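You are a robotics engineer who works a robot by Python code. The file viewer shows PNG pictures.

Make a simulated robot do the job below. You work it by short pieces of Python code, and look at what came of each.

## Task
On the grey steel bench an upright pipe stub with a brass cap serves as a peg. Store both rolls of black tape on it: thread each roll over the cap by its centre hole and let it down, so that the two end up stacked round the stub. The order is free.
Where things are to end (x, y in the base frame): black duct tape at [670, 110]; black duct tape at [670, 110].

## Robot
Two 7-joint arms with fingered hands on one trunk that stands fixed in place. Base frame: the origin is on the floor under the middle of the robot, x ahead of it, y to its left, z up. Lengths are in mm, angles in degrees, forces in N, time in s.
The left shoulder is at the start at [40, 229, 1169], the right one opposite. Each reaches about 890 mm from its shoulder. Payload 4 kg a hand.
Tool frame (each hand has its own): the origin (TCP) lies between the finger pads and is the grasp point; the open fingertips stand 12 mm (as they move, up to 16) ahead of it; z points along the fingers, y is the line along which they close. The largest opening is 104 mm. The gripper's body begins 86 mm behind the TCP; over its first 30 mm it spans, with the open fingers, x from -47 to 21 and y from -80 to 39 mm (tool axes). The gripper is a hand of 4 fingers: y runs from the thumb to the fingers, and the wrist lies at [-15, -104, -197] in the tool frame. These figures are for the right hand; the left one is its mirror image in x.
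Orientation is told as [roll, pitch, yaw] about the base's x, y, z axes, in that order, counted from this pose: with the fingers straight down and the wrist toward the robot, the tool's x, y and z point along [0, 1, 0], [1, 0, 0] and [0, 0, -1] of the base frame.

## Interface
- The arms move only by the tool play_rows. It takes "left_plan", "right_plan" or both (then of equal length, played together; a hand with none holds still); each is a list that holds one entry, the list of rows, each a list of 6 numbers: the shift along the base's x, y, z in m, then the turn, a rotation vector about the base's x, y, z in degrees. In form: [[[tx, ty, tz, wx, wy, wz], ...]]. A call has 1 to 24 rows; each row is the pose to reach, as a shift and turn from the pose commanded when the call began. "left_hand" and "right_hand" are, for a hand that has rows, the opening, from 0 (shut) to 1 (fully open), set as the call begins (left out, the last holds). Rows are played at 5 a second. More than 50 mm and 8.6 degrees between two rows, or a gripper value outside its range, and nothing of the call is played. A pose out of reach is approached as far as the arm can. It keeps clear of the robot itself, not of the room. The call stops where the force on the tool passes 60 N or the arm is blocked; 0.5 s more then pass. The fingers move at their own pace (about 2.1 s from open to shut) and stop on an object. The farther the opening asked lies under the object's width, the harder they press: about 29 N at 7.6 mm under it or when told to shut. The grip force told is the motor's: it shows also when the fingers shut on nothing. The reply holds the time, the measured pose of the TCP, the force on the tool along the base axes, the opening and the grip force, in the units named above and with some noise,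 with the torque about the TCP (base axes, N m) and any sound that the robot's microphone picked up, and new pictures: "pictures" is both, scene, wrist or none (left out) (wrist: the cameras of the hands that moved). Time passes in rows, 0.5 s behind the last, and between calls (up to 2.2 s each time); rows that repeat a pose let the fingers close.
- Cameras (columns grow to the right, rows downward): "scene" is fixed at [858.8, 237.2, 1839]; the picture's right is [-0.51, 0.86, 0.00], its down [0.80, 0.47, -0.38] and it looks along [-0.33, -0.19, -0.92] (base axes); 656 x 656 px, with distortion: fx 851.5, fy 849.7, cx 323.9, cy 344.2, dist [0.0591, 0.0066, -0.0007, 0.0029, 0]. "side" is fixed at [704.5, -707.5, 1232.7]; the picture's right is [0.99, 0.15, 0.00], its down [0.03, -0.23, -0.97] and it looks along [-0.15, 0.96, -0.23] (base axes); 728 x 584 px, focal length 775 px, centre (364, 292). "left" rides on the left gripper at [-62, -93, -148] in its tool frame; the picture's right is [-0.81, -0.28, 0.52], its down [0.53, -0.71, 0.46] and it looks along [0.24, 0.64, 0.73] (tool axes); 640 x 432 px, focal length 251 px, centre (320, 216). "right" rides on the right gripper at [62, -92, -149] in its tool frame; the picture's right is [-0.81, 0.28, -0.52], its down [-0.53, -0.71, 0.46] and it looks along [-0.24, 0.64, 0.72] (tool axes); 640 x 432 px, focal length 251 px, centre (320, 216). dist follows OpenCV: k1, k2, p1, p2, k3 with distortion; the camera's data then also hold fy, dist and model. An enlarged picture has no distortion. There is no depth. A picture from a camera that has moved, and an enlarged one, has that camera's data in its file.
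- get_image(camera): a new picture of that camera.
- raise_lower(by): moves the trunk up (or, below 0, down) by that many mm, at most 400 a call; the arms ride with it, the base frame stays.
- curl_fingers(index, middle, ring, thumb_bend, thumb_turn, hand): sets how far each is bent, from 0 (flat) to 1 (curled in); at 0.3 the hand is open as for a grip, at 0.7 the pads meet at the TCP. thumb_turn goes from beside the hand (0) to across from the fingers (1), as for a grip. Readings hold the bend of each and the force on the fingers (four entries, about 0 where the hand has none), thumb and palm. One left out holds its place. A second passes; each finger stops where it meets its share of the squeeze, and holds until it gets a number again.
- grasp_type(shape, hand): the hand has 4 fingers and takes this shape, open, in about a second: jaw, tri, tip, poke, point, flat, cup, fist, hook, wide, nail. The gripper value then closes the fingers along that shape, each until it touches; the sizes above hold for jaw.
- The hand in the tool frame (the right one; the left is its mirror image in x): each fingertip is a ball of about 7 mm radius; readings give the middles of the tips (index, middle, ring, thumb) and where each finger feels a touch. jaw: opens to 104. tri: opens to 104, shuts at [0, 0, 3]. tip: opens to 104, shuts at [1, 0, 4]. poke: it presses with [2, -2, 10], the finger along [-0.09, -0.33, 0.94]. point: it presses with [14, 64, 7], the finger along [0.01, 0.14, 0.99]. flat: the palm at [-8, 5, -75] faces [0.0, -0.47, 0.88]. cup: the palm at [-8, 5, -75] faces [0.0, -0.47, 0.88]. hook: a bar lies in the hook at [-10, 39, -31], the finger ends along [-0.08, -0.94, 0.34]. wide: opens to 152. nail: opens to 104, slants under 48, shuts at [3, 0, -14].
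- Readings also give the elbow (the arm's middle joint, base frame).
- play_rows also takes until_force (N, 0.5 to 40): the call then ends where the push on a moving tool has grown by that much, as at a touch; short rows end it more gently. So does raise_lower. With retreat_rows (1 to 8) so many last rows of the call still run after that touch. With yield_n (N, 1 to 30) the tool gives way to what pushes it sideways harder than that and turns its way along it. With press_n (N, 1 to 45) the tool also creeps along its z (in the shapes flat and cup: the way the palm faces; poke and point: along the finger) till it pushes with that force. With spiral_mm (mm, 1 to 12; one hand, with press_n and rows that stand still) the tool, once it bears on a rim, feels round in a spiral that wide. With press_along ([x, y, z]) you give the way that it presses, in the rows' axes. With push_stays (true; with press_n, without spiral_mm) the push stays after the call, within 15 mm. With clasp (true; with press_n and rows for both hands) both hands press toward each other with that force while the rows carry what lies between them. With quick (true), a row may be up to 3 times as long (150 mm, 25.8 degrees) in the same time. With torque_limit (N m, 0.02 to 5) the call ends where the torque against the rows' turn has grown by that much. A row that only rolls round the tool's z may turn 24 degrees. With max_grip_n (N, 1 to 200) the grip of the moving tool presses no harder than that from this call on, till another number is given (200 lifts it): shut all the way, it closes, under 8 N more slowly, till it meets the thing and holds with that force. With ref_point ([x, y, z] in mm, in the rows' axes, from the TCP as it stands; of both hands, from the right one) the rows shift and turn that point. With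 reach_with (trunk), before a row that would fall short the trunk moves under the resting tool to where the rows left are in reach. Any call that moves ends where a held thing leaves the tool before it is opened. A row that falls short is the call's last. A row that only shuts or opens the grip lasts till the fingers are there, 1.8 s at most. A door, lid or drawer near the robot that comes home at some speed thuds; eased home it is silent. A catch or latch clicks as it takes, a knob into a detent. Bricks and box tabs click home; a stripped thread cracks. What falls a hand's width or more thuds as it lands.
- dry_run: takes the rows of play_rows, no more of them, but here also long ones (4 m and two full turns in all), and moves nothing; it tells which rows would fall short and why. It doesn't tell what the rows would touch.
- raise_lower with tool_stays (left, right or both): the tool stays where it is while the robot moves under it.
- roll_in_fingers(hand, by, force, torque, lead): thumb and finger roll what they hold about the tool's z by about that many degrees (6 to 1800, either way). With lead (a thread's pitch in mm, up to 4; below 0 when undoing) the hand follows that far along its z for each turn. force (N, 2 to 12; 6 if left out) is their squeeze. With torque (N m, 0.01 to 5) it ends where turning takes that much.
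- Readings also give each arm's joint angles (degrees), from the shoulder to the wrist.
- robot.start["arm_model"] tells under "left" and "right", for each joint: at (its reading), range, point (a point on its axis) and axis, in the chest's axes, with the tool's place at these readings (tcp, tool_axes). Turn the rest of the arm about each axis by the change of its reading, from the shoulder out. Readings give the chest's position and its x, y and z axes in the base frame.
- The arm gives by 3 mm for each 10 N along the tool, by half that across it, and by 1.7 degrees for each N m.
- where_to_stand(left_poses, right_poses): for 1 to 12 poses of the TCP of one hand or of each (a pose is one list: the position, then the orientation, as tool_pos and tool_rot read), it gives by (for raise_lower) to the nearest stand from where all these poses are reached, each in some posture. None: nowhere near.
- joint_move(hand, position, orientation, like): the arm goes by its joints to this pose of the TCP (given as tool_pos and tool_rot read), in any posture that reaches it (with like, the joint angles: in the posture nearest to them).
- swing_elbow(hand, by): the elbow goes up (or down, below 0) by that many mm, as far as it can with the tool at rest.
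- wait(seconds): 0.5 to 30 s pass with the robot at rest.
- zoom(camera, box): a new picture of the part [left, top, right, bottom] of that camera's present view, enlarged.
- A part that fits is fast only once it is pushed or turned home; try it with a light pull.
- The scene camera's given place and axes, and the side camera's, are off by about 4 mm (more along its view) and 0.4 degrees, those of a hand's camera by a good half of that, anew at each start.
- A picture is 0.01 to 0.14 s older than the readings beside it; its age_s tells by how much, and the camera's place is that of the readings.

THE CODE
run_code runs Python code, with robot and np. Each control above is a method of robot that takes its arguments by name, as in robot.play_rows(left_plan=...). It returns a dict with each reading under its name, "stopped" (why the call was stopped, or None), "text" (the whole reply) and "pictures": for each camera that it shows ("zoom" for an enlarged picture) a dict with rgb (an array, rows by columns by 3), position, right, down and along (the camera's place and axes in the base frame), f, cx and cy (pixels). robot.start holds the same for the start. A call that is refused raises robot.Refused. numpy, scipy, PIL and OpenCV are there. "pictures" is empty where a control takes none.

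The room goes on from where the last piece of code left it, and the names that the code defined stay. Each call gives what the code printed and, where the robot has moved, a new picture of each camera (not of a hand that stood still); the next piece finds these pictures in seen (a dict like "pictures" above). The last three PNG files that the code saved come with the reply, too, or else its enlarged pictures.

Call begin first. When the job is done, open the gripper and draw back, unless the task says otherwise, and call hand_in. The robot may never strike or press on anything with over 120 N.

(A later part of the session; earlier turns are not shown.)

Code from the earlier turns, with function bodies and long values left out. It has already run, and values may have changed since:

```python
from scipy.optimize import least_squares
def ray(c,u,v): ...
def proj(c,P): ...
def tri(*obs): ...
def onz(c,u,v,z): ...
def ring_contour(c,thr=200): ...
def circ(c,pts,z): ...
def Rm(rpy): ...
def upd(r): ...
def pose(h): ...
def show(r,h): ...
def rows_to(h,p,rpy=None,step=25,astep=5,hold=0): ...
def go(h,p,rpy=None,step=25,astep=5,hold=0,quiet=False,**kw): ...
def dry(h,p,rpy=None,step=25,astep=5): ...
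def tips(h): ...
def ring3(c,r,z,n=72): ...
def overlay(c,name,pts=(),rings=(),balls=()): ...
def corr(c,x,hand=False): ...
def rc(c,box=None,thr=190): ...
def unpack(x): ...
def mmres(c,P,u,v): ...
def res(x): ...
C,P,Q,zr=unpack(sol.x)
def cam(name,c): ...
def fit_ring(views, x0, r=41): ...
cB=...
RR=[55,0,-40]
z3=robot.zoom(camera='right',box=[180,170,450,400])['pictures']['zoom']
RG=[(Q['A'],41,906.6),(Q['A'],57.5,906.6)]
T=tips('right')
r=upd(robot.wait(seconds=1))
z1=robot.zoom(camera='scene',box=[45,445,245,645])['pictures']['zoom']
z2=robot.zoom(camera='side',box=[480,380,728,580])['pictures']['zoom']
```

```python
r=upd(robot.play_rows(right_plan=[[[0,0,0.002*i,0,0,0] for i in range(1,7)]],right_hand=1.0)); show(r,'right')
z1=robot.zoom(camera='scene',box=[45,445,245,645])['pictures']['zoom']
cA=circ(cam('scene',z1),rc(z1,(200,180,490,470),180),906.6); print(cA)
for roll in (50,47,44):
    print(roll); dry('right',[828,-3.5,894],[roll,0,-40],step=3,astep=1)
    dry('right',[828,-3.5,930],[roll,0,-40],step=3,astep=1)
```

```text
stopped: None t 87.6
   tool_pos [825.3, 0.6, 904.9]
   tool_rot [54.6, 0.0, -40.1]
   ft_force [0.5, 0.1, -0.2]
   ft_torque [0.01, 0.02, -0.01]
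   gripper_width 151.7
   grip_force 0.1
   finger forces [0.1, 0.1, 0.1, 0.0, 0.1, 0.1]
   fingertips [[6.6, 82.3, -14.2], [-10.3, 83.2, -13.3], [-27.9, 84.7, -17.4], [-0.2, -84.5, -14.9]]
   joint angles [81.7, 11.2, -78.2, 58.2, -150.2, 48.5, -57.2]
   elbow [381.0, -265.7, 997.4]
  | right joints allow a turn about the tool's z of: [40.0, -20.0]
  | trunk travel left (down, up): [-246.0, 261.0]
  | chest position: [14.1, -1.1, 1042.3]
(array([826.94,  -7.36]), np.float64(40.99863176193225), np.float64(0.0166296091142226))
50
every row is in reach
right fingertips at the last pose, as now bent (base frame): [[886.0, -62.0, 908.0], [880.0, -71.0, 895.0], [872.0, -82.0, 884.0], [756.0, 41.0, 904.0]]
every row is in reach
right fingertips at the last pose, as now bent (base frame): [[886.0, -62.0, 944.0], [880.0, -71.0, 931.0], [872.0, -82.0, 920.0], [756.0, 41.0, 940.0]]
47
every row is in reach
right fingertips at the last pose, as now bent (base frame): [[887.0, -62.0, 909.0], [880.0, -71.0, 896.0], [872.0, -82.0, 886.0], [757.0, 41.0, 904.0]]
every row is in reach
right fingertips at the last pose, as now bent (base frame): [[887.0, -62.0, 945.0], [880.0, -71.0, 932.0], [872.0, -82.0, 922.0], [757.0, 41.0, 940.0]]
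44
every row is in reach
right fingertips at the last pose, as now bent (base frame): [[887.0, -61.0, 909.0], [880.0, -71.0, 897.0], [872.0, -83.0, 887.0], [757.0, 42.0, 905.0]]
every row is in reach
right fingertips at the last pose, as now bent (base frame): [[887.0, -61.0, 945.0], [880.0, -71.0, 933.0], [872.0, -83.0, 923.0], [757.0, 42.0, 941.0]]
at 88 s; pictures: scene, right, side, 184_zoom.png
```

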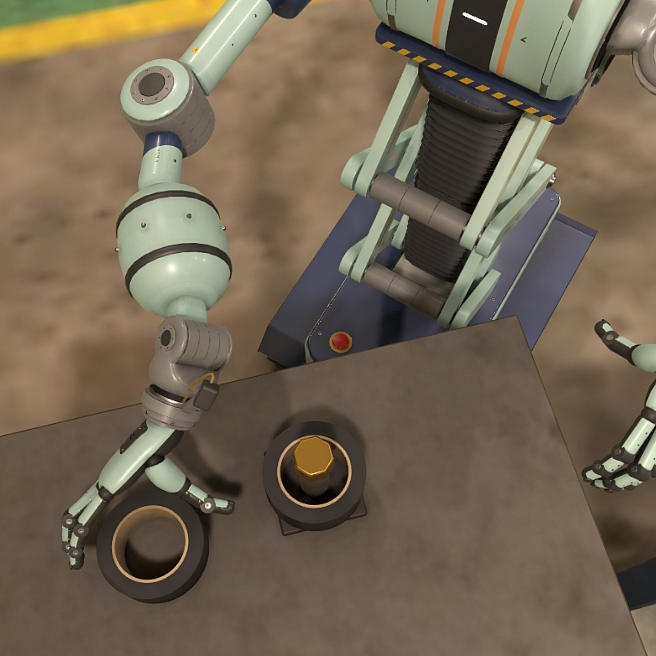

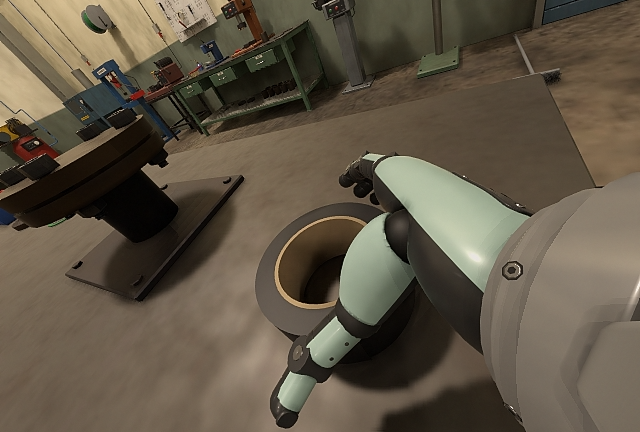

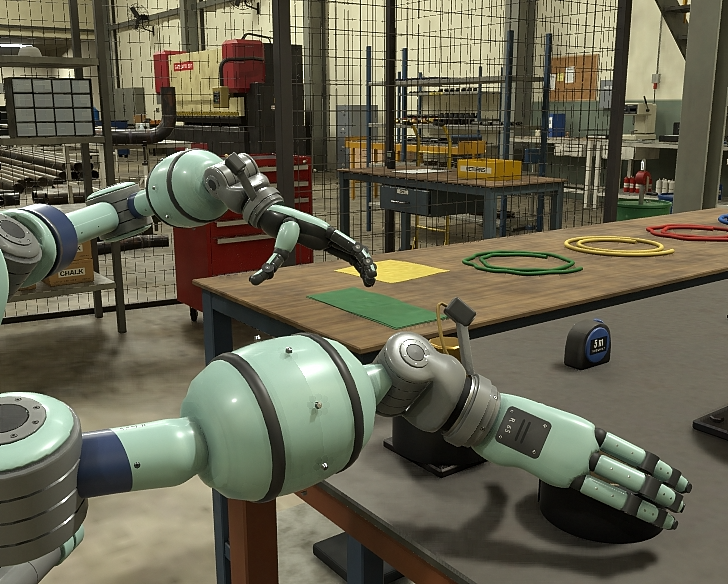

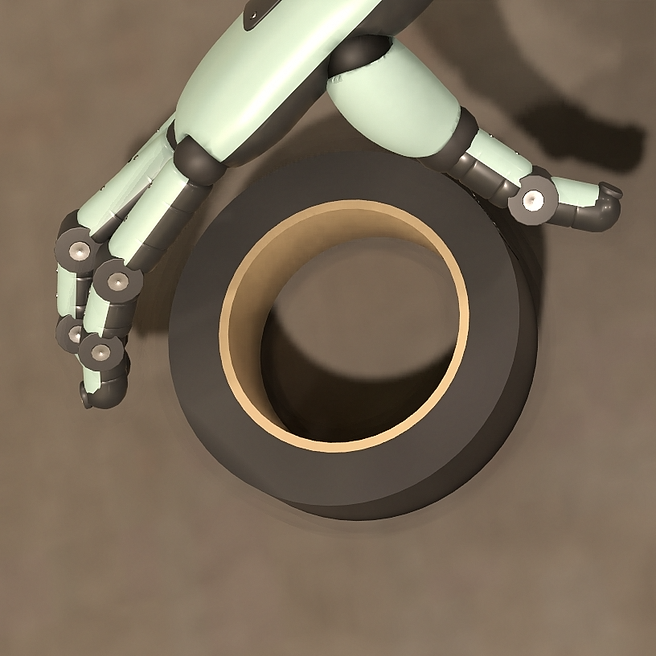

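```python
RR=[45,0,-40]
r=go('right',[828,-3,906],RR,step=3,astep=2,hold=2,quiet=True); print(r['stopped'],r['right_tool_pos'],r['right_tool_rot'])
r=go('right',[828,-3,894.5],RR,step=3,hold=3,until_force=6,quiet=True); print(r['stopped'],r['right_tool_pos'],r['right_tool_rot'],r['right_finger forces'])
r=upd(robot.play_rows(right_plan=[[[0]*6]*10],right_hand=0.55,max_grip_n=22)); show(r,'right')
r=upd(robot.wait(seconds=1)); show(r,'right')
z1=robot.zoom(camera='scene',box=[45,445,245,645])['pictures']['zoom']
z2=robot.zoom(camera='side',box=[480,380,728,580])['pictures']['zoom']
```

```text
None [828.8, -4.7, 905.0] [45.2, 0.3, -39.7]
None [828.2, -0.7, 895.6] [45.0, -0.3, -40.2] [0.0, 0.0, 0.1, 0.1, 0.1, 0.0]
stopped: None t 94.2
   tool_pos [827.7, -3.9, 896.6]
   tool_rot [45.2, -0.5, -40.3]
   ft_force [0.7, -1.3, 2.6]
   ft_torque [-0.07, -0.15, -0.07]
   gripper_width 108.1
   grip_force 22.3
   finger forces [18.8, 7.6, 1.7, 0.0, 25.6, 0.0]
   fingertips [[6.9, 59.1, 2.3], [-11.0, 54.8, 3.9], [-27.2, 52.8, 1.3], [0.3, -68.1, -1.9]]
   joint angles [84.9, 7.1, -80.2, 50.8, -142.3, 53.1, -67.7]
   elbow [385.7, -242.8, 1019.4]
  | right_touch: [[7.8, 52.9, -7.4], [-10.2, 50.7, 5.6], [-26.4, 48.5, 1.9], [2.0, -61.9, -6.7]]
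  | right joints allow a turn about the tool's z of: [20.0, -80.0]
  | trunk travel left (down, up): [-246.0, 261.0]
  | chest position: [13.7, -1.3, 1042.3]
stopped: None t 95.2
   tool_pos [827.9, -4.1, 896.9]
   tool_rot [45.2, -0.6, -40.2]
   ft_force [1.2, -1.3, 3.7]
   ft_torque [-0.1, -0.16, -0.06]
   gripper_width 108.0
   grip_force 22.3
   finger forces [20.2, 7.3, 1.9, 0.0, 26.0, 0.0]
   fingertips [[6.9, 59.1, 2.3], [-11.0, 54.8, 3.9], [-27.2, 52.4, 0.6], [0.3, -68.1, -1.9]]
   joint angles [85.0, 7.1, -80.2, 50.8, -142.5, 53.0, -67.6]
   elbow [385.7, -242.8, 1019.4]
  | right_touch: [[7.5, 51.5, -7.3], [-9.8, 50.7, 5.0], [-27.2, 47.0, 2.1], [0.7, -62.9, -7.3]]
  | trunk travel left (down, up): [-246.0, 261.0]
  | chest position: [13.7, -1.3, 1042.3]
at 95 s; pictures: scene, right, side, 196_zoom.png, 197_zoom.png
```

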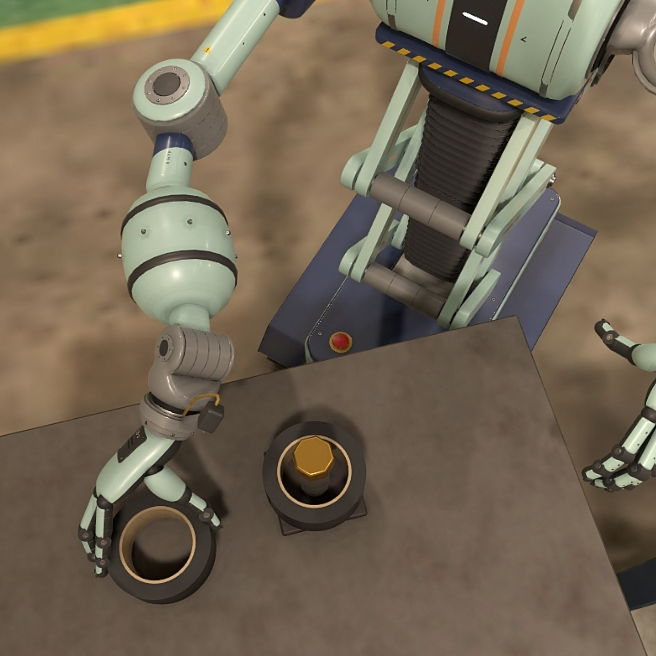

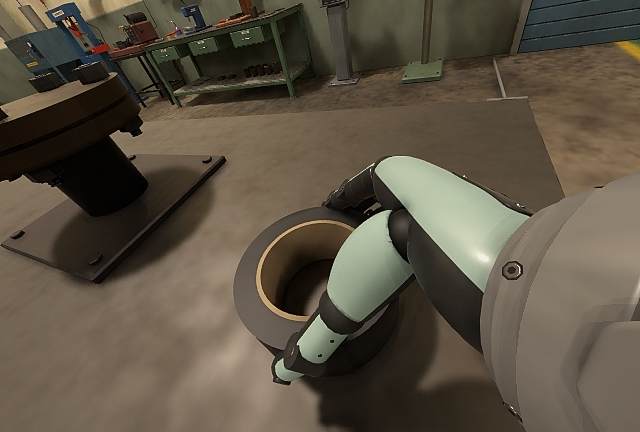

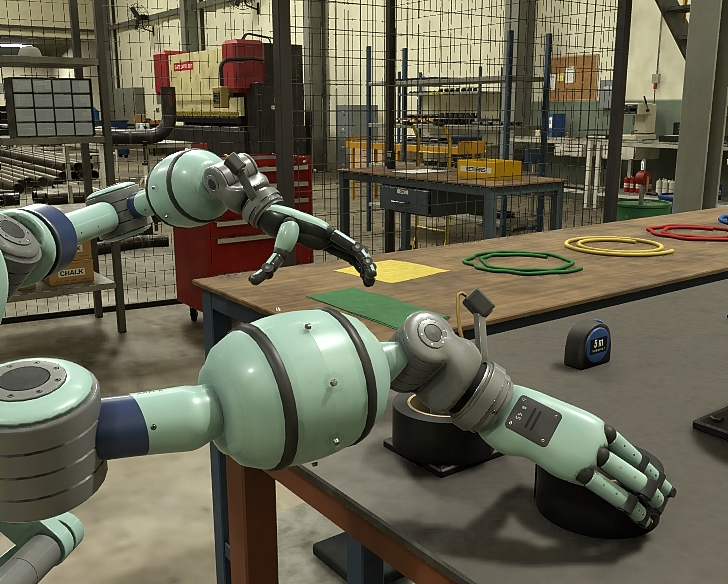

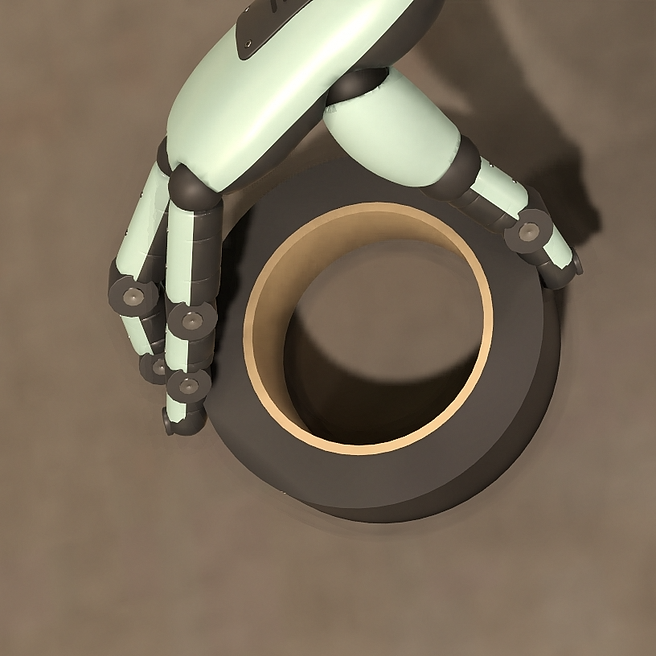

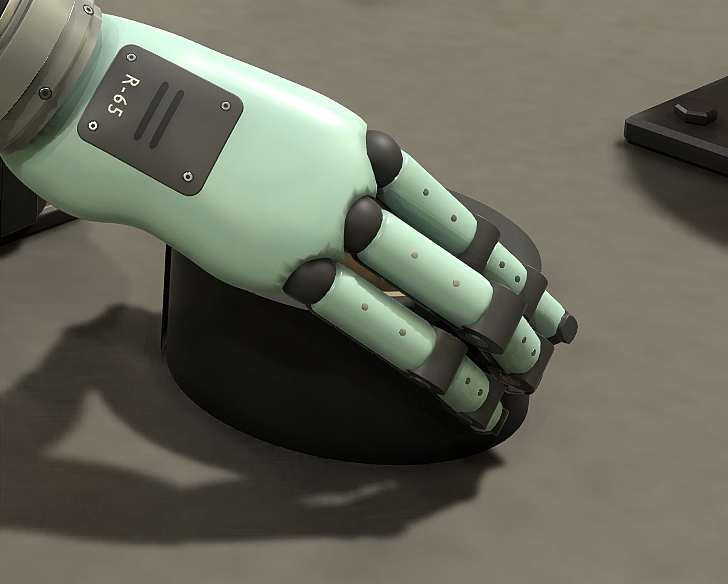

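```python
r=upd(robot.play_rows(right_plan=[[[0,0,0.003*i,0,0,0] for i in range(1,7)]+[[0,0,0.018,0,0,0]]*4])); show(r,'right')
za=robot.zoom(camera='right',box=[210,180,430,400])['pictures']['zoom']
r=upd(robot.wait(seconds=3)); show(r,'right')
zb=robot.zoom(camera='right',box=[210,180,430,400])['pictures']['zoom']
z1=robot.zoom(camera='scene',box=[45,445,245,645])['pictures']['zoom']
z2=robot.zoom(camera='side',box=[480,380,728,580])['pictures']['zoom']
print('diff',np.abs(za['rgb'].astype(int)-zb['rgb']).mean(), (np.abs(za['rgb'].astype(int)-zb['rgb']).max(2)>40).sum())
```

```text
stopped: None t 97.6
   tool_pos [826.9, -3.4, 912.6]
   tool_rot [45.0, -0.3, -40.1]
   ft_force [0.1, -0.5, -2.8]
   ft_torque [-0.03, -0.01, -0.02]
   gripper_width 105.7
   grip_force 21.9
   finger forces [18.1, 7.2, 1.3, 0.0, 25.6, 0.0]
   fingertips [[5.5, 56.9, 2.8], [-11.1, 52.7, 5.6], [-28.2, 51.1, 0.8], [0.2, -69.2, -2.7]]
   joint angles [86.4, 7.2, -79.6, 51.0, -140.6, 54.3, -69.1]
   elbow [385.9, -241.7, 1024.6]
  | right_touch: [[6.4, 50.2, -6.3], [-9.8, 49.2, 6.0], [-27.3, 46.5, 2.2], [0.4, -62.8, -10.2]]
  | right joints allow a turn about the tool's z of: [20.0, -80.0]
  | trunk travel left (down, up): [-246.0, 261.0]
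  | chest position: [14.4, -1.2, 1042.3]
stopped: None t 100.6
   tool_pos [826.9, -3.3, 912.5]
   tool_rot [45.0, -0.3, -40.1]
   ft_force [0.5, 0.2, -2.8]
   ft_torque [-0.02, 0.0, 0.01]
   gripper_width 105.7
   grip_force 22.1
   finger forces [17.9, 7.3, 1.5, 0.0, 25.7, 0.0]
   fingertips [[4.7, 56.6, 2.2], [-10.9, 53.7, 4.7], [-28.2, 51.1, 0.8], [0.2, -69.2, -2.7]]
   joint angles [86.4, 7.2, -79.6, 51.0, -140.6, 54.3, -69.1]
   elbow [385.9, -241.7, 1024.6]
  | right_touch: [[5.6, 49.5, -6.1], [-11.4, 48.5, 5.9], [-26.6, 46.2, 1.7], [0.5, -63.0, -10.9]]
  | trunk travel left (down, up): [-246.0, 261.0]
  | chest position: [14.4, -1.2, 1042.3]
diff 5.065788966049383 704
at 101 s; pictures: scene, right, side, 202_zoom.png, 203_zoom.png, 204_zoom.png
```

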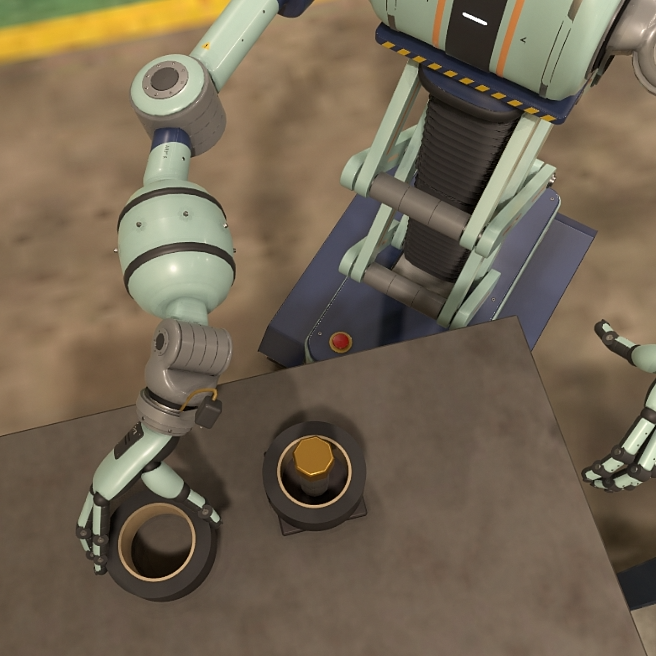

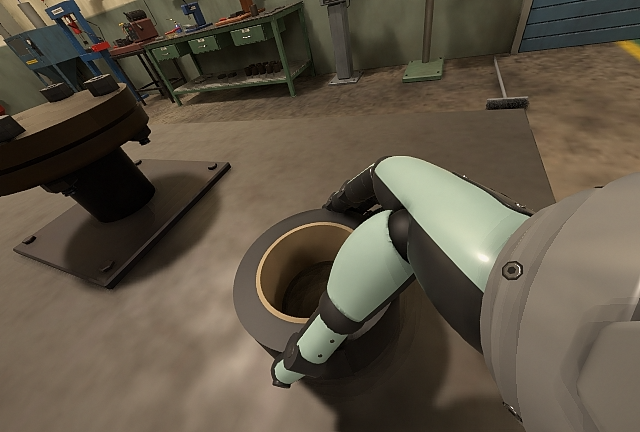

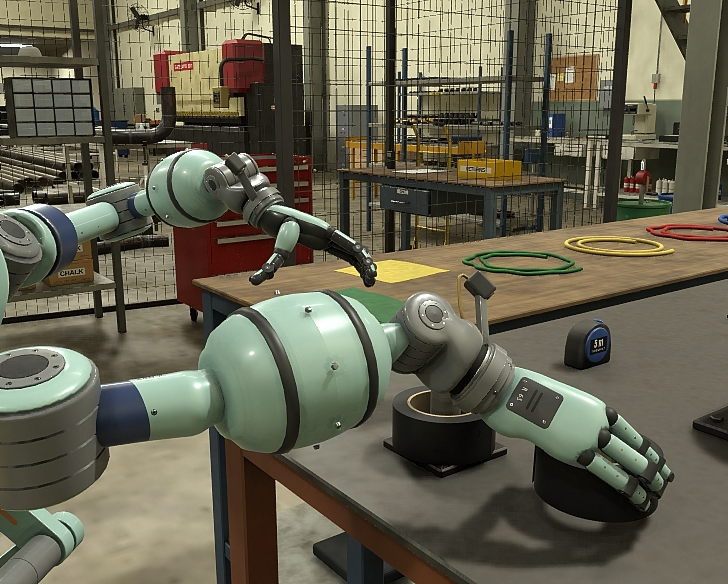

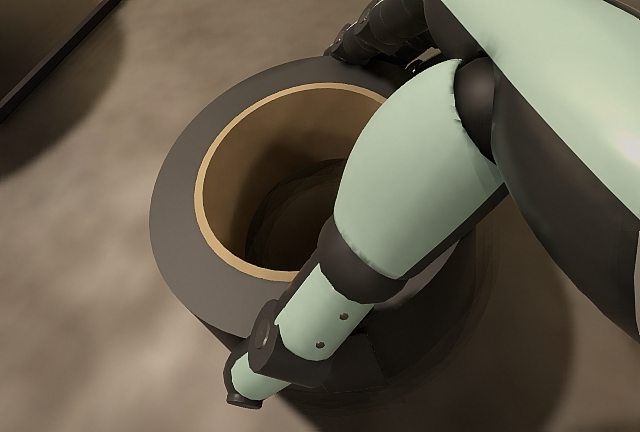

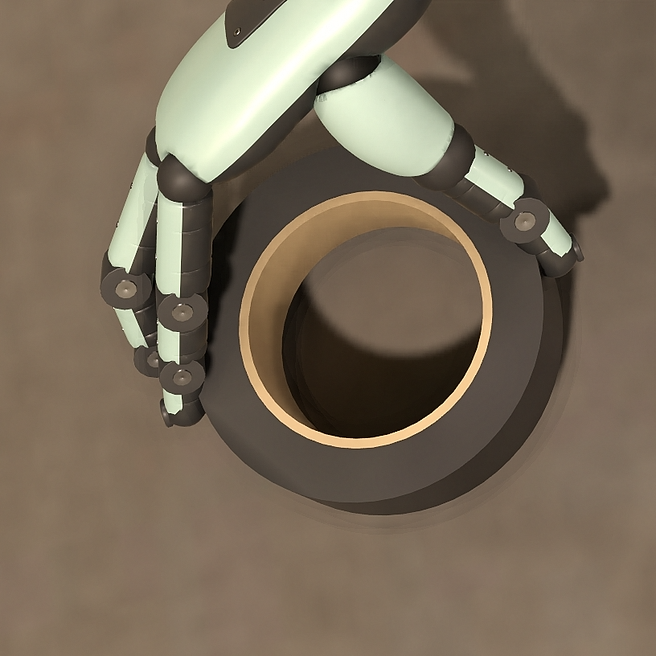

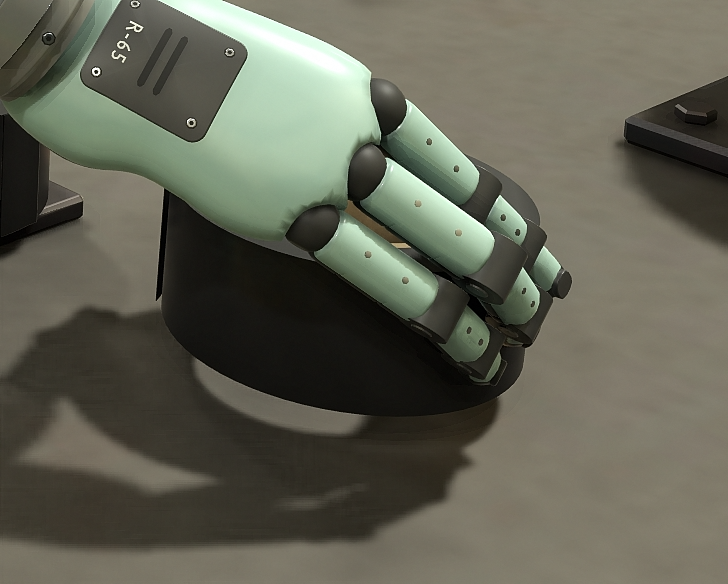

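```python
r=go('right',[827,-3.4,892],RR,step=1.2,hold=1,until_force=3,quiet=True); print(r['stopped'],r['right_tool_pos'],r['right_ft_force'])
r=upd(robot.play_rows(right_plan=[[[0]*6]*8],right_hand=0.93)); print(r['stopped'],r['right_tool_pos'],r['right_gripper_width'],r['right_finger forces'])
z1=robot.zoom(camera='scene',box=[45,445,245,645])['pictures']['zoom']
cA=circ(cam('scene',z1),rc(z1,(220,180,520,480),180),906.6); print(cA)
```

```text
stopped in row 17 (right hand): the force on the tool changed by as much as was asked; the commanded pose now lies on the row's line, as far along as the tool got [828.1, -2.4, 897.7] [-0.3, 0.5, 0.2]
None [827.5, -2.4, 897.6] 142.1 [0.0, 0.1, 0.0, 0.0, 0.2, 0.0]
(array([823.  ,   2.54]), np.float64(41.00597251007031), np.float64(0.025335791356768802))
at 107 s; pictures: scene, right, side, 208_zoom.png
```

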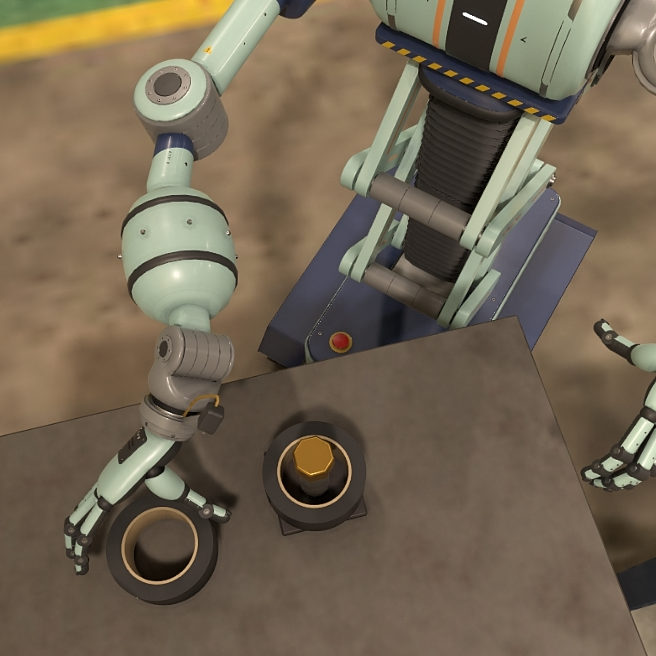

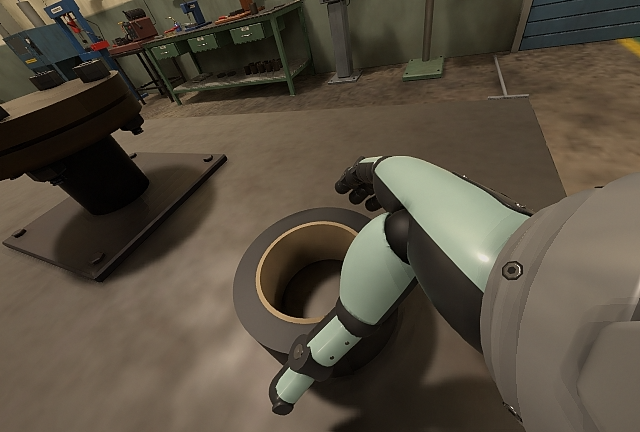

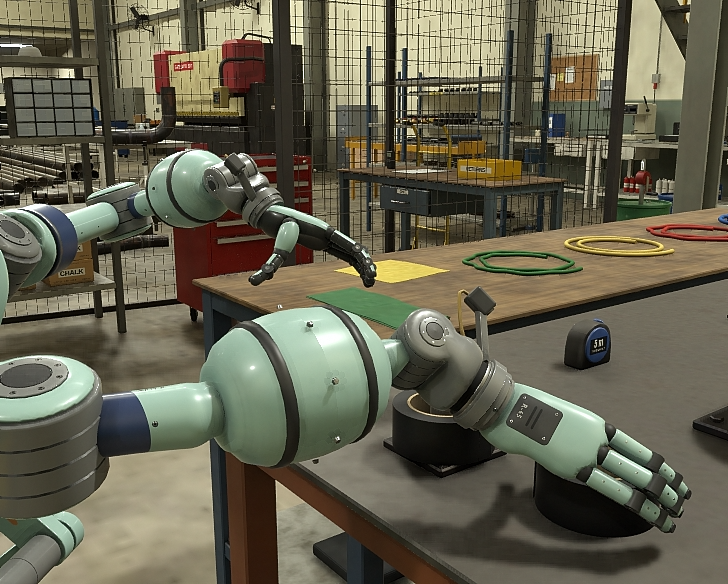

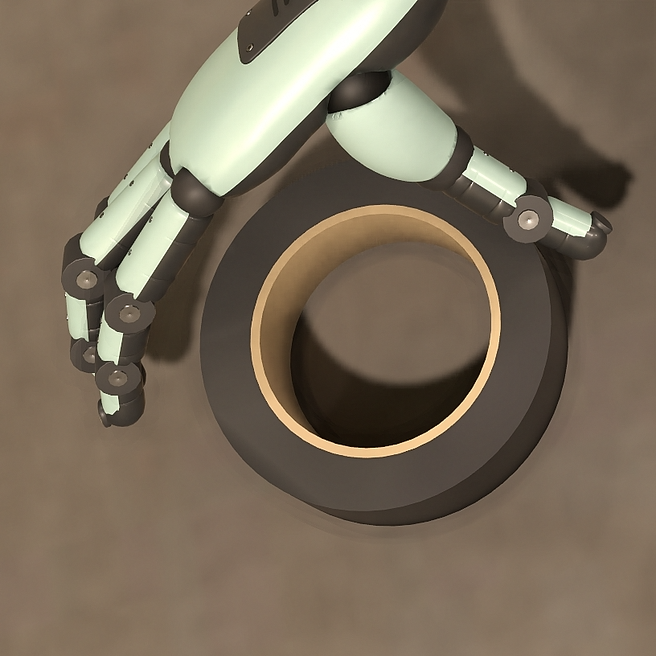

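```python
r=go('right',[824,7,897],RR,step=3,hold=2,quiet=True); print(r['stopped'],r['right_tool_pos'],r['right_tool_rot'])
r=go('right',[824,7,891.5],RR,step=2,hold=3,until_force=5,quiet=True); print(r['stopped'],r['right_tool_pos'],r['right_tool_rot'],r['right_finger forces'],r['right_ft_force'])
r=upd(robot.play_rows(right_plan=[[[0]*6]*10],right_hand=0.55,max_grip_n=22)); show(r,'right')
r=upd(robot.wait(seconds=1)); show(r,'right')
if r['right_finger forces'][4]>15:
    r=upd(robot.play_rows(right_plan=[[[0,0,0.003*i,0,0,0] for i in range(1,7)]+[[0,0,0.018,0,0,0]]*8])); show(r,'right')
z1=robot.zoom(camera='scene',box=[45,445,245,645])['pictures']['zoom']
z2=robot.zoom(camera='side',box=[480,380,728,580])['pictures']['zoom']
```

```text
None [823.5, 5.5, 898.3] [44.7, 0.2, -39.8]
None [824.8, 9.2, 889.5] [45.2, 0.2, -39.7] [0.1, 0.0, 0.0, 0.0, 0.1, 0.0] [0.0, -0.1, 1.1]
stopped: None t 113.0
   tool_pos [824.0, 6.3, 892.5]
   tool_rot [45.2, -0.4, -40.4]
   ft_force [-0.3, -0.4, 3.7]
   ft_torque [-0.11, -0.23, -0.09]
   gripper_width 109.2
   grip_force 22.4
   finger forces [25.4, 8.5, 1.8, 0.0, 32.8, 0.1]
   fingertips [[6.8, 64.0, 0.4], [-11.4, 56.7, 5.3], [-26.4, 54.8, 1.6], [-1.1, -66.7, -2.2]]
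   joint angles [84.7, 6.0, -80.8, 50.3, -142.9, 53.1, -66.2]
   elbow [388.5, -232.9, 1012.7]
  | right_touch: [[7.1, 52.3, -15.1], [-9.9, 52.6, 5.3], [-26.0, 49.7, 1.2], [0.9, -57.7, -22.1]]
  | right joints allow a turn about the tool's z of: [20.0, -80.0]
  | trunk travel left (down, up): [-247.0, 260.0]
  | chest position: [13.5, -1.2, 1042.3]
stopped: None t 114.0
   tool_pos [824.2, 5.9, 892.6]
   tool_rot [45.2, -0.5, -40.4]
   ft_force [0.1, -0.2, 3.9]
   ft_torque [-0.18, -0.24, -0.06]
   gripper_width 108.7
   grip_force 21.9
   finger forces [30.2, 8.1, 2.1, 0.1, 36.5, 0.0]
   fingertips [[7.4, 65.7, -0.7], [-11.5, 55.6, 5.4], [-26.5, 53.7, 0.9], [-1.1, -66.7, -2.2]]
   joint angles [84.8, 6.0, -80.8, 50.3, -142.9, 53.1, -66.3]
   elbow [388.5, -232.9, 1012.7]
  | right_touch: [[6.7, 52.1, -14.3], [-9.9, 51.5, 5.6], [-25.8, 49.1, 1.9], [0.8, -57.5, -22.3]]
  | trunk travel left (down, up): [-247.0, 260.0]
  | chest position: [13.6, -1.3, 1042.3]
stopped: None t 117.1
   tool_pos [824.0, 8.7, 908.3]
   tool_rot [45.1, 0.2, -40.2]
   ft_force [-0.3, -0.5, -2.9]
   ft_torque [0.02, 0.01, 0.01]
   gripper_width 109.0
   grip_force 21.9
   finger forces [28.3, 8.0, 1.7, 0.1, 37.1, 0.0]
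   fingertips [[6.0, 63.0, 1.4], [-11.5, 55.6, 5.4], [-26.7, 54.4, 2.0], [-0.6, -67.8, -2.1]]
   joint angles [86.2, 6.0, -80.2, 50.5, -141.0, 54.4, -67.7]
   elbow [383.5, -235.9, 1026.2]
  | right_touch: [[5.9, 51.0, -14.1], [-11.1, 50.6, 4.6], [-26.7, 47.9, 2.3], [1.0, -58.0, -22.2]]
  | right joints allow a turn about the tool's z of: [20.0, -90.0]
  | trunk travel left (down, up): [-247.0, 260.0]
  | chest position: [14.4, -1.2, 1042.3]
at 117 s; pictures: scene, right, side, 215_zoom.png, 216_zoom.png
```

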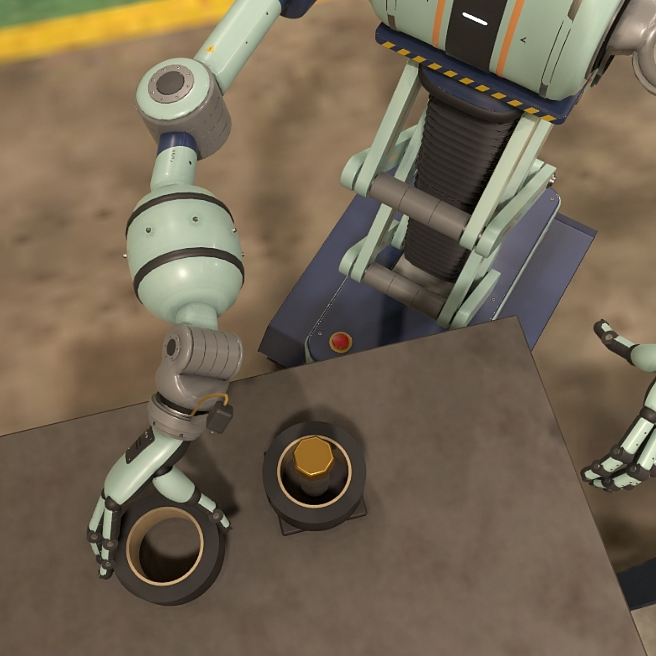

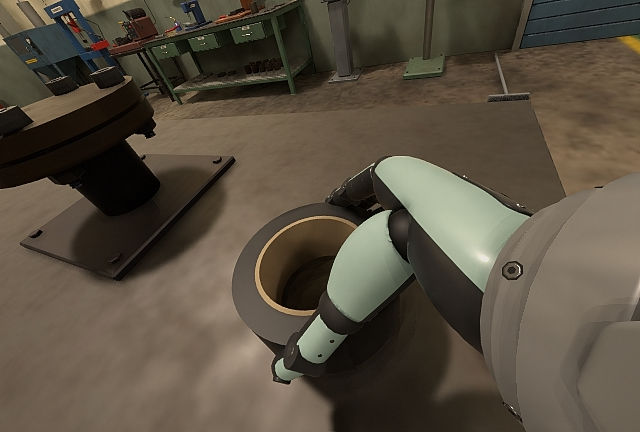

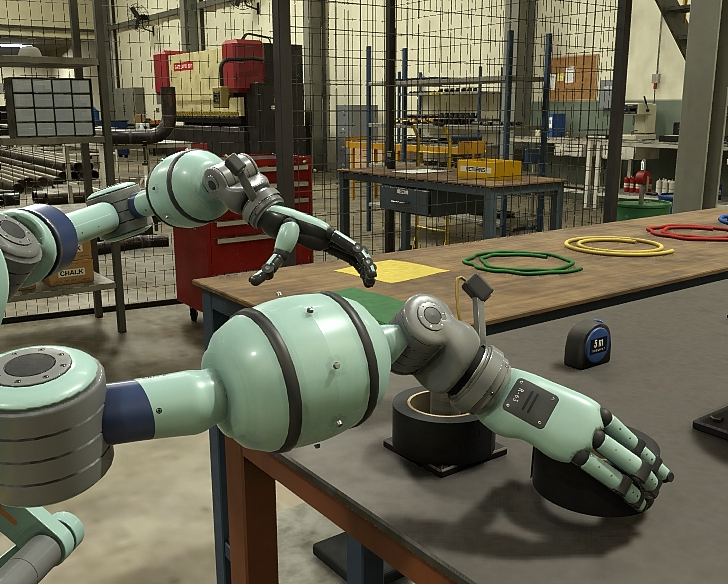

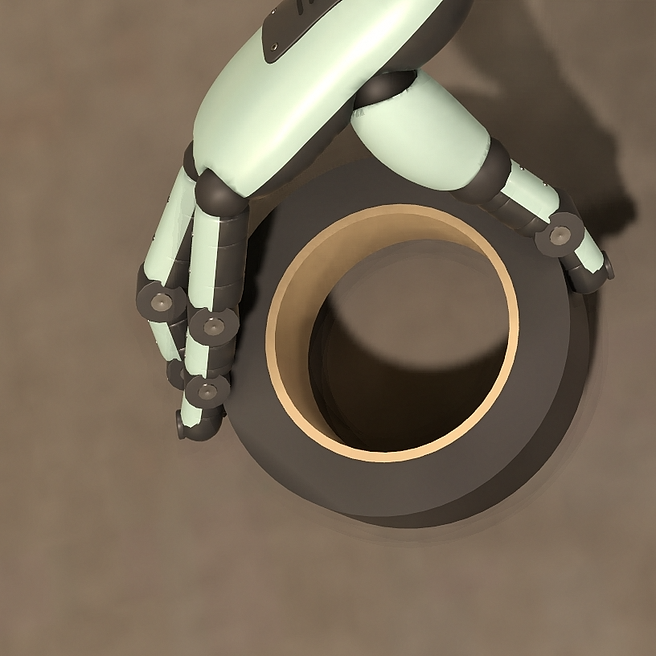

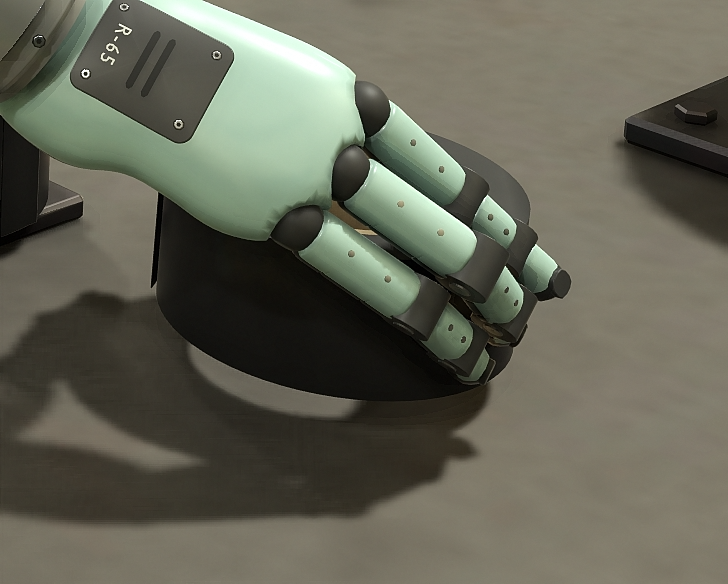

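```python
dry('right',[805,-15,1048],RR,step=8)
r=go('right',[805,-15,1048],RR,step=8,hold=2,quiet=True); print(r['stopped'],r['right_tool_pos'],r['right_tool_rot'],r['right_ft_force'],r['right_finger forces'],r['right_gripper_width'])
if r['stopped'] is None and r['right_tool_pos'][2]>1040:
    dry('right',[674,106,1048],RR,step=10)
    r=go('right',[674,106,1048],RR,step=10,hold=3)
z1=robot.zoom(camera='scene',box=[225,360,405,540])['pictures']['zoom']
z2=robot.zoom(camera='side',box=[350,240,550,400])['pictures']['zoom']
z3=robot.zoom(camera='left',box=[400,60,580,240])['pictures']['zoom']
```

```text
every row is in reach
right fingertips at the last pose, as now bent (base frame): [[857.0, -52.0, 1052.0], [846.0, -54.0, 1037.0], [835.0, -63.0, 1028.0], [752.0, 28.0, 1049.0]]
None [805.0, -14.4, 1048.3] [45.2, 0.2, -39.8] [-1.2, 0.0, -2.6] [29.8, 7.2, 0.4, 0.1, 36.6, 0.0] 110.1
every row is in reach
right fingertips at the last pose, as now bent (base frame): [[726.0, 69.0, 1052.0], [714.0, 67.0, 1037.0], [704.0, 57.0, 1028.0], [621.0, 148.0, 1049.0]]
stopped: None t 126.2
   tool_pos [673.8, 105.6, 1049.5]
   tool_rot [44.9, -0.5, -39.9]
   ft_force [-0.1, -0.3, -1.8]
   ft_torque [0.02, -0.03, -0.02]
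   gripper_width 110.2
   grip_force 21.9
   finger forces [29.6, 6.8, 0.4, 0.0, 36.7, 0.1]
   fingertips [[6.0, 63.0, 1.4], [-10.8, 55.4, 5.8], [-26.7, 54.4, 2.0], [0.1, -67.8, -3.0]]
   joint angles [99.2, 5.2, -77.5, 79.9, -136.6, 84.7, -52.8]
   elbow [381.2, -229.5, 1098.9]
  | right_touch: [[6.5, 51.5, -12.4], [-10.0, 50.0, 6.4], [-25.9, 48.1, 2.7], [1.2, -63.4, -7.2]]
  | right joints allow a turn about the tool's z of: [70.0, -170.0]
  | trunk travel left (down, up): [-247.0, 260.0]
  | chest position: [15.0, -0.2, 1039.6]
at 126 s; pictures: scene, right, side, 222_zoom.png, 223_zoom.png, 224_zoom.png
```

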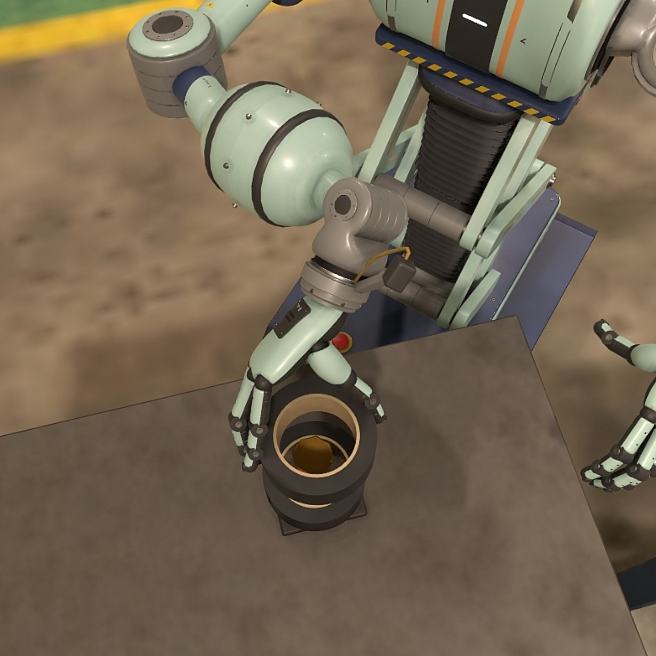

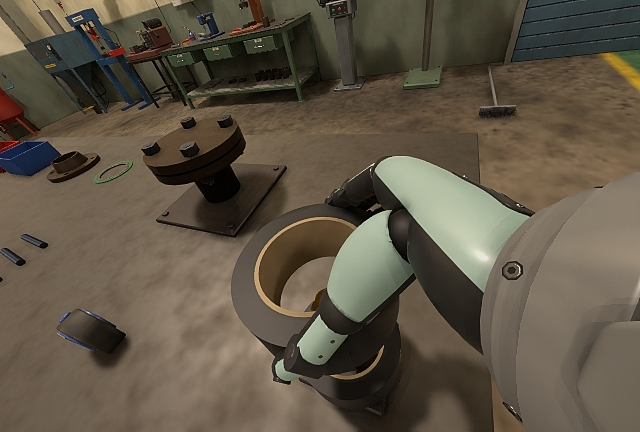

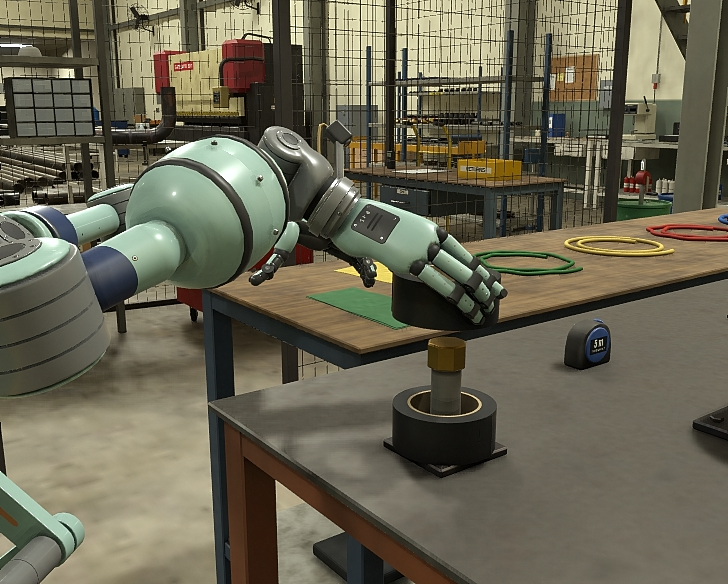

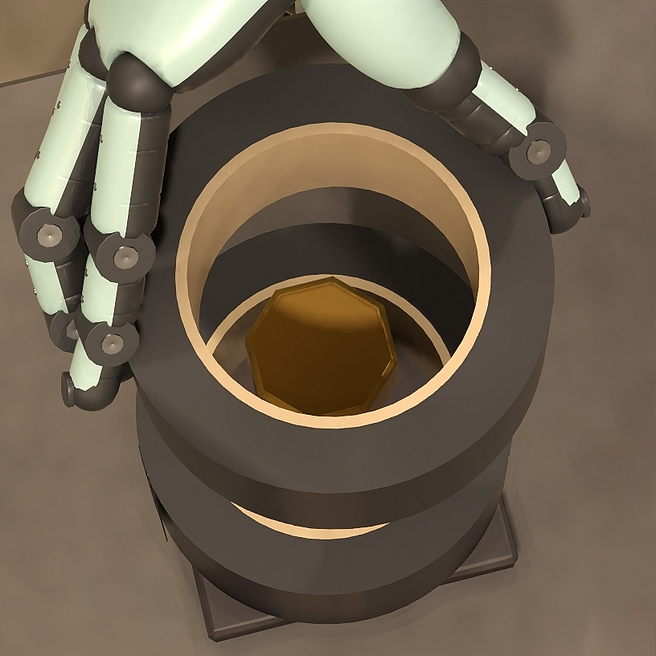

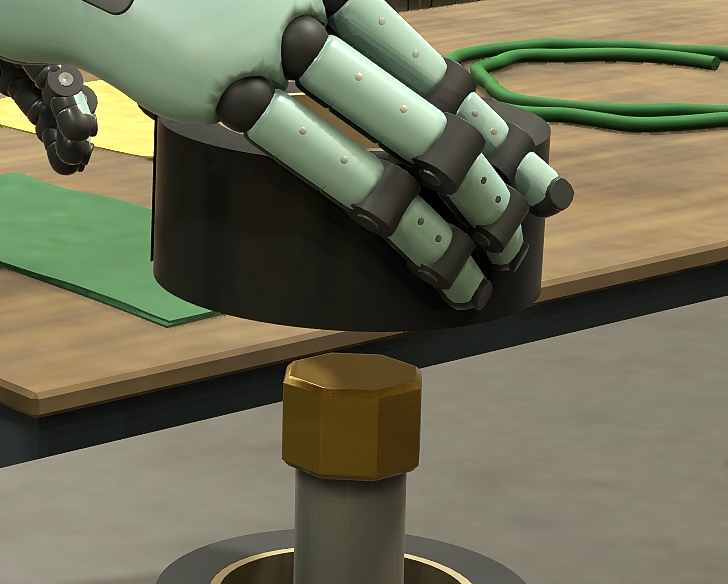

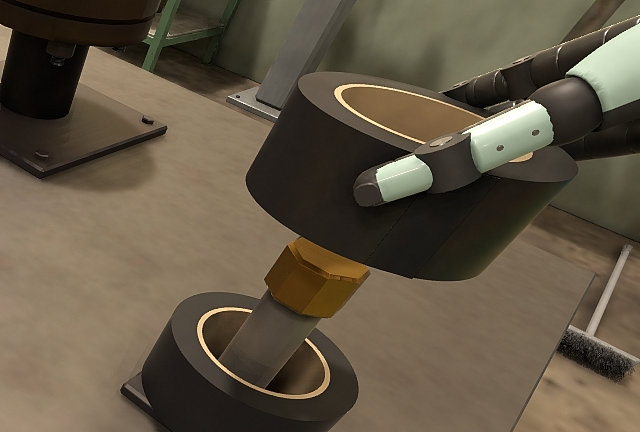

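```python
c1=cam('scene',z1); c2=cam('side',z2)
a=rc(z1,(165,110,500,436),170); print(a.round())
top_o=np.array([(554,280),(500,418),(330,493),(205,445),(260,74)],float)
bot_i=np.array([(330,187),(250,207),(420,214)],float)
bot_o=np.array([(330,522),(230,500),(450,490)],float)
sb=np.array([(156,272),(200,305),(280,324),(380,331),(460,326),(530,303)],float)
def rres(c,pts,ctr,n,r):
    out=[]
    for u,v in pts:
        o,d=ray(c,u,v); Pp=o+d*((ctr-o)@n)/(d@n); rad=Pp-ctr; L=np.linalg.norm(rad)
        t=np.cross(n,rad/L); m=np.cross(t,d); m/=np.linalg.norm(m); out.append((L-r)*abs(m@rad)/L)
    return out
def f(x):
    n=np.array([x[3],x[4],1.]); n/=np.linalg.norm(n); t=x[:3]; b=t-48*n
    return np.array(rres(c1,a,t,n,41)+rres(c1,top_o,t,n,57.5)+rres(c1,bot_i,b,n,38)+rres(c1,bot_o,b,n,57.5)+rres(c2,sb,b,n,57.5)+rres(c2,[(551,128),(250,152),(180,134)],t,n,57.5))
s=least_squares(f,[668,108,1062,0,0],loss='soft_l1',f_scale=0.3); print(s.x[:3],np.degrees(s.x[3:]),s.fun.round(1))
nA=np.array([s.x[3],s.x[4],1]); nA/=np.linalg.norm(nA); tA=s.x[:3]
print('mid',tA-24*nA,'rel',tA-24*nA-pose('right')[0],'lower roll',cB)
```

```text
[[352. 124.]
 [416. 146.]
 [476. 208.]
 [490. 294.]
 [462. 364.]
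 [402. 412.]
 [334. 428.]
 [256. 410.]
 [194. 350.]
 [178. 254.]
 [212. 178.]
 [322. 124.]]
[ 668.79  109.76 1062.6 ] [1.04 1.4 ] [-0.1 -0.   0.2  0.1 -0.  -0.   0.   0.2  0.1 -0.1 -0.3 -0.2  0.1 -0.
  0.1 -1.7  0.3 -0.8  1.   0.  -1.2 -0.1 -0.4 -1.  -0.6  0.2  0.4  0.2
 -0.6  0.8  0.3 -0.3]
mid [ 668.36  109.18 1038.61] rel [ -5.44   3.58 -10.89] lower roll [669.64 105.34 916.7 ]
at 126 s; pictures: none, as the robot has not moved
```

```python
R2=[46.4,-0.3,-40]
r=go('right',[675.3,102.2,1035],R2,step=4,astep=1,hold=2,quiet=True,until_force=4); print(r['stopped'],r['right_tool_pos'],r['right_tool_rot'])
if r['stopped'] is None:
    r=go('right',[675.3,102.2,964],R2,step=4,hold=2,until_force=4,quiet=True); print(r['stopped'],r['right_tool_pos'],r['right_tool_rot'],r['right_ft_force'])
if r['stopped'] is None:
    r=go('right',[675.3,102.2,946],R2,step=1,hold=2,until_force=3)
r=upd(robot.wait(seconds=0.6)); show(r,'right')
z1=robot.zoom(camera='scene',box=[225,375,405,555])['pictures']['zoom']
z2=robot.zoom(camera='side',box=[340,300,560,490])['pictures']['zoom']
z3=robot.zoom(camera='left',box=[390,120,550,280])['pictures']['zoom']
```

```text
None [675.4, 101.7, 1032.9] [46.1, -0.4, -40.3]
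None [675.0, 103.2, 964.1] [46.7, -0.1, -39.6] [-0.5, 0.9, -1.9]
stopped: stopped in row 17 (right hand): the force on the tool changed by as much as was asked; the commanded pose now lies on the row's line, as far along as the tool got t 135.7
   tool_pos [674.4, 101.6, 951.6]
   tool_rot [46.5, -0.5, -40.3]
   ft_force [0.4, 0.2, 0.9]
   ft_torque [-0.1, -0.07, -0.01]
   gripper_width 110.2
   grip_force 22.2
   finger forces [29.6, 6.8, 0.5, 0.1, 37.1, 0.0]
   fingertips [[6.5, 62.3, 2.0], [-10.8, 55.4, 5.8], [-26.7, 54.4, 2.0], [0.1, -67.8, -3.0]]
   joint angles [90.6, 8.2, -83.7, 86.0, -145.6, 80.4, -44.0]
   elbow [385.6, -246.5, 1048.0]
  | right_touch: [[7.5, 50.1, -13.1], [-9.9, 50.2, 6.2], [-25.9, 47.6, 3.3], [1.2, -63.7, -8.4]]
  | right joints allow a turn about the tool's z of: [100.0, -40.0]
  | trunk travel left (down, up): [-245.0, 262.0]
  | chest position: [14.7, -0.2, 1039.6]
  | stopped in row 17 (right hand): the force on the tool changed by as much as was asked; the commanded pose now lies on the row's line, as far along as the tool got
stopped: None t 136.3
   tool_pos [674.9, 102.1, 951.9]
   tool_rot [46.5, -0.4, -40.3]
   ft_force [0.2, 0.0, -1.8]
   ft_torque [-0.04, 0.02, 0.03]
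   gripper_width 110.2
   grip_force 22.0
   finger forces [29.4, 6.8, 0.5, 0.0, 36.9, 0.0]
   fingertips [[6.5, 62.3, 2.0], [-10.8, 55.4, 5.8], [-26.7, 54.4, 2.0], [0.1, -67.8, -3.0]]
   joint angles [90.7, 8.1, -83.6, 85.8, -145.4, 80.4, -44.1]
   elbow [385.6, -246.5, 1048.0]
  | right_touch: [[7.2, 50.7, -13.4], [-9.8, 50.4, 6.1], [-26.4, 47.8, 2.6], [0.3, -62.6, -7.6]]
  | trunk travel left (down, up): [-245.0, 262.0]
  | chest position: [15.0, -0.2, 1039.5]
at 136 s; pictures: scene, right, side, 230_zoom.png, 231_zoom.png, 232_zoom.png
```

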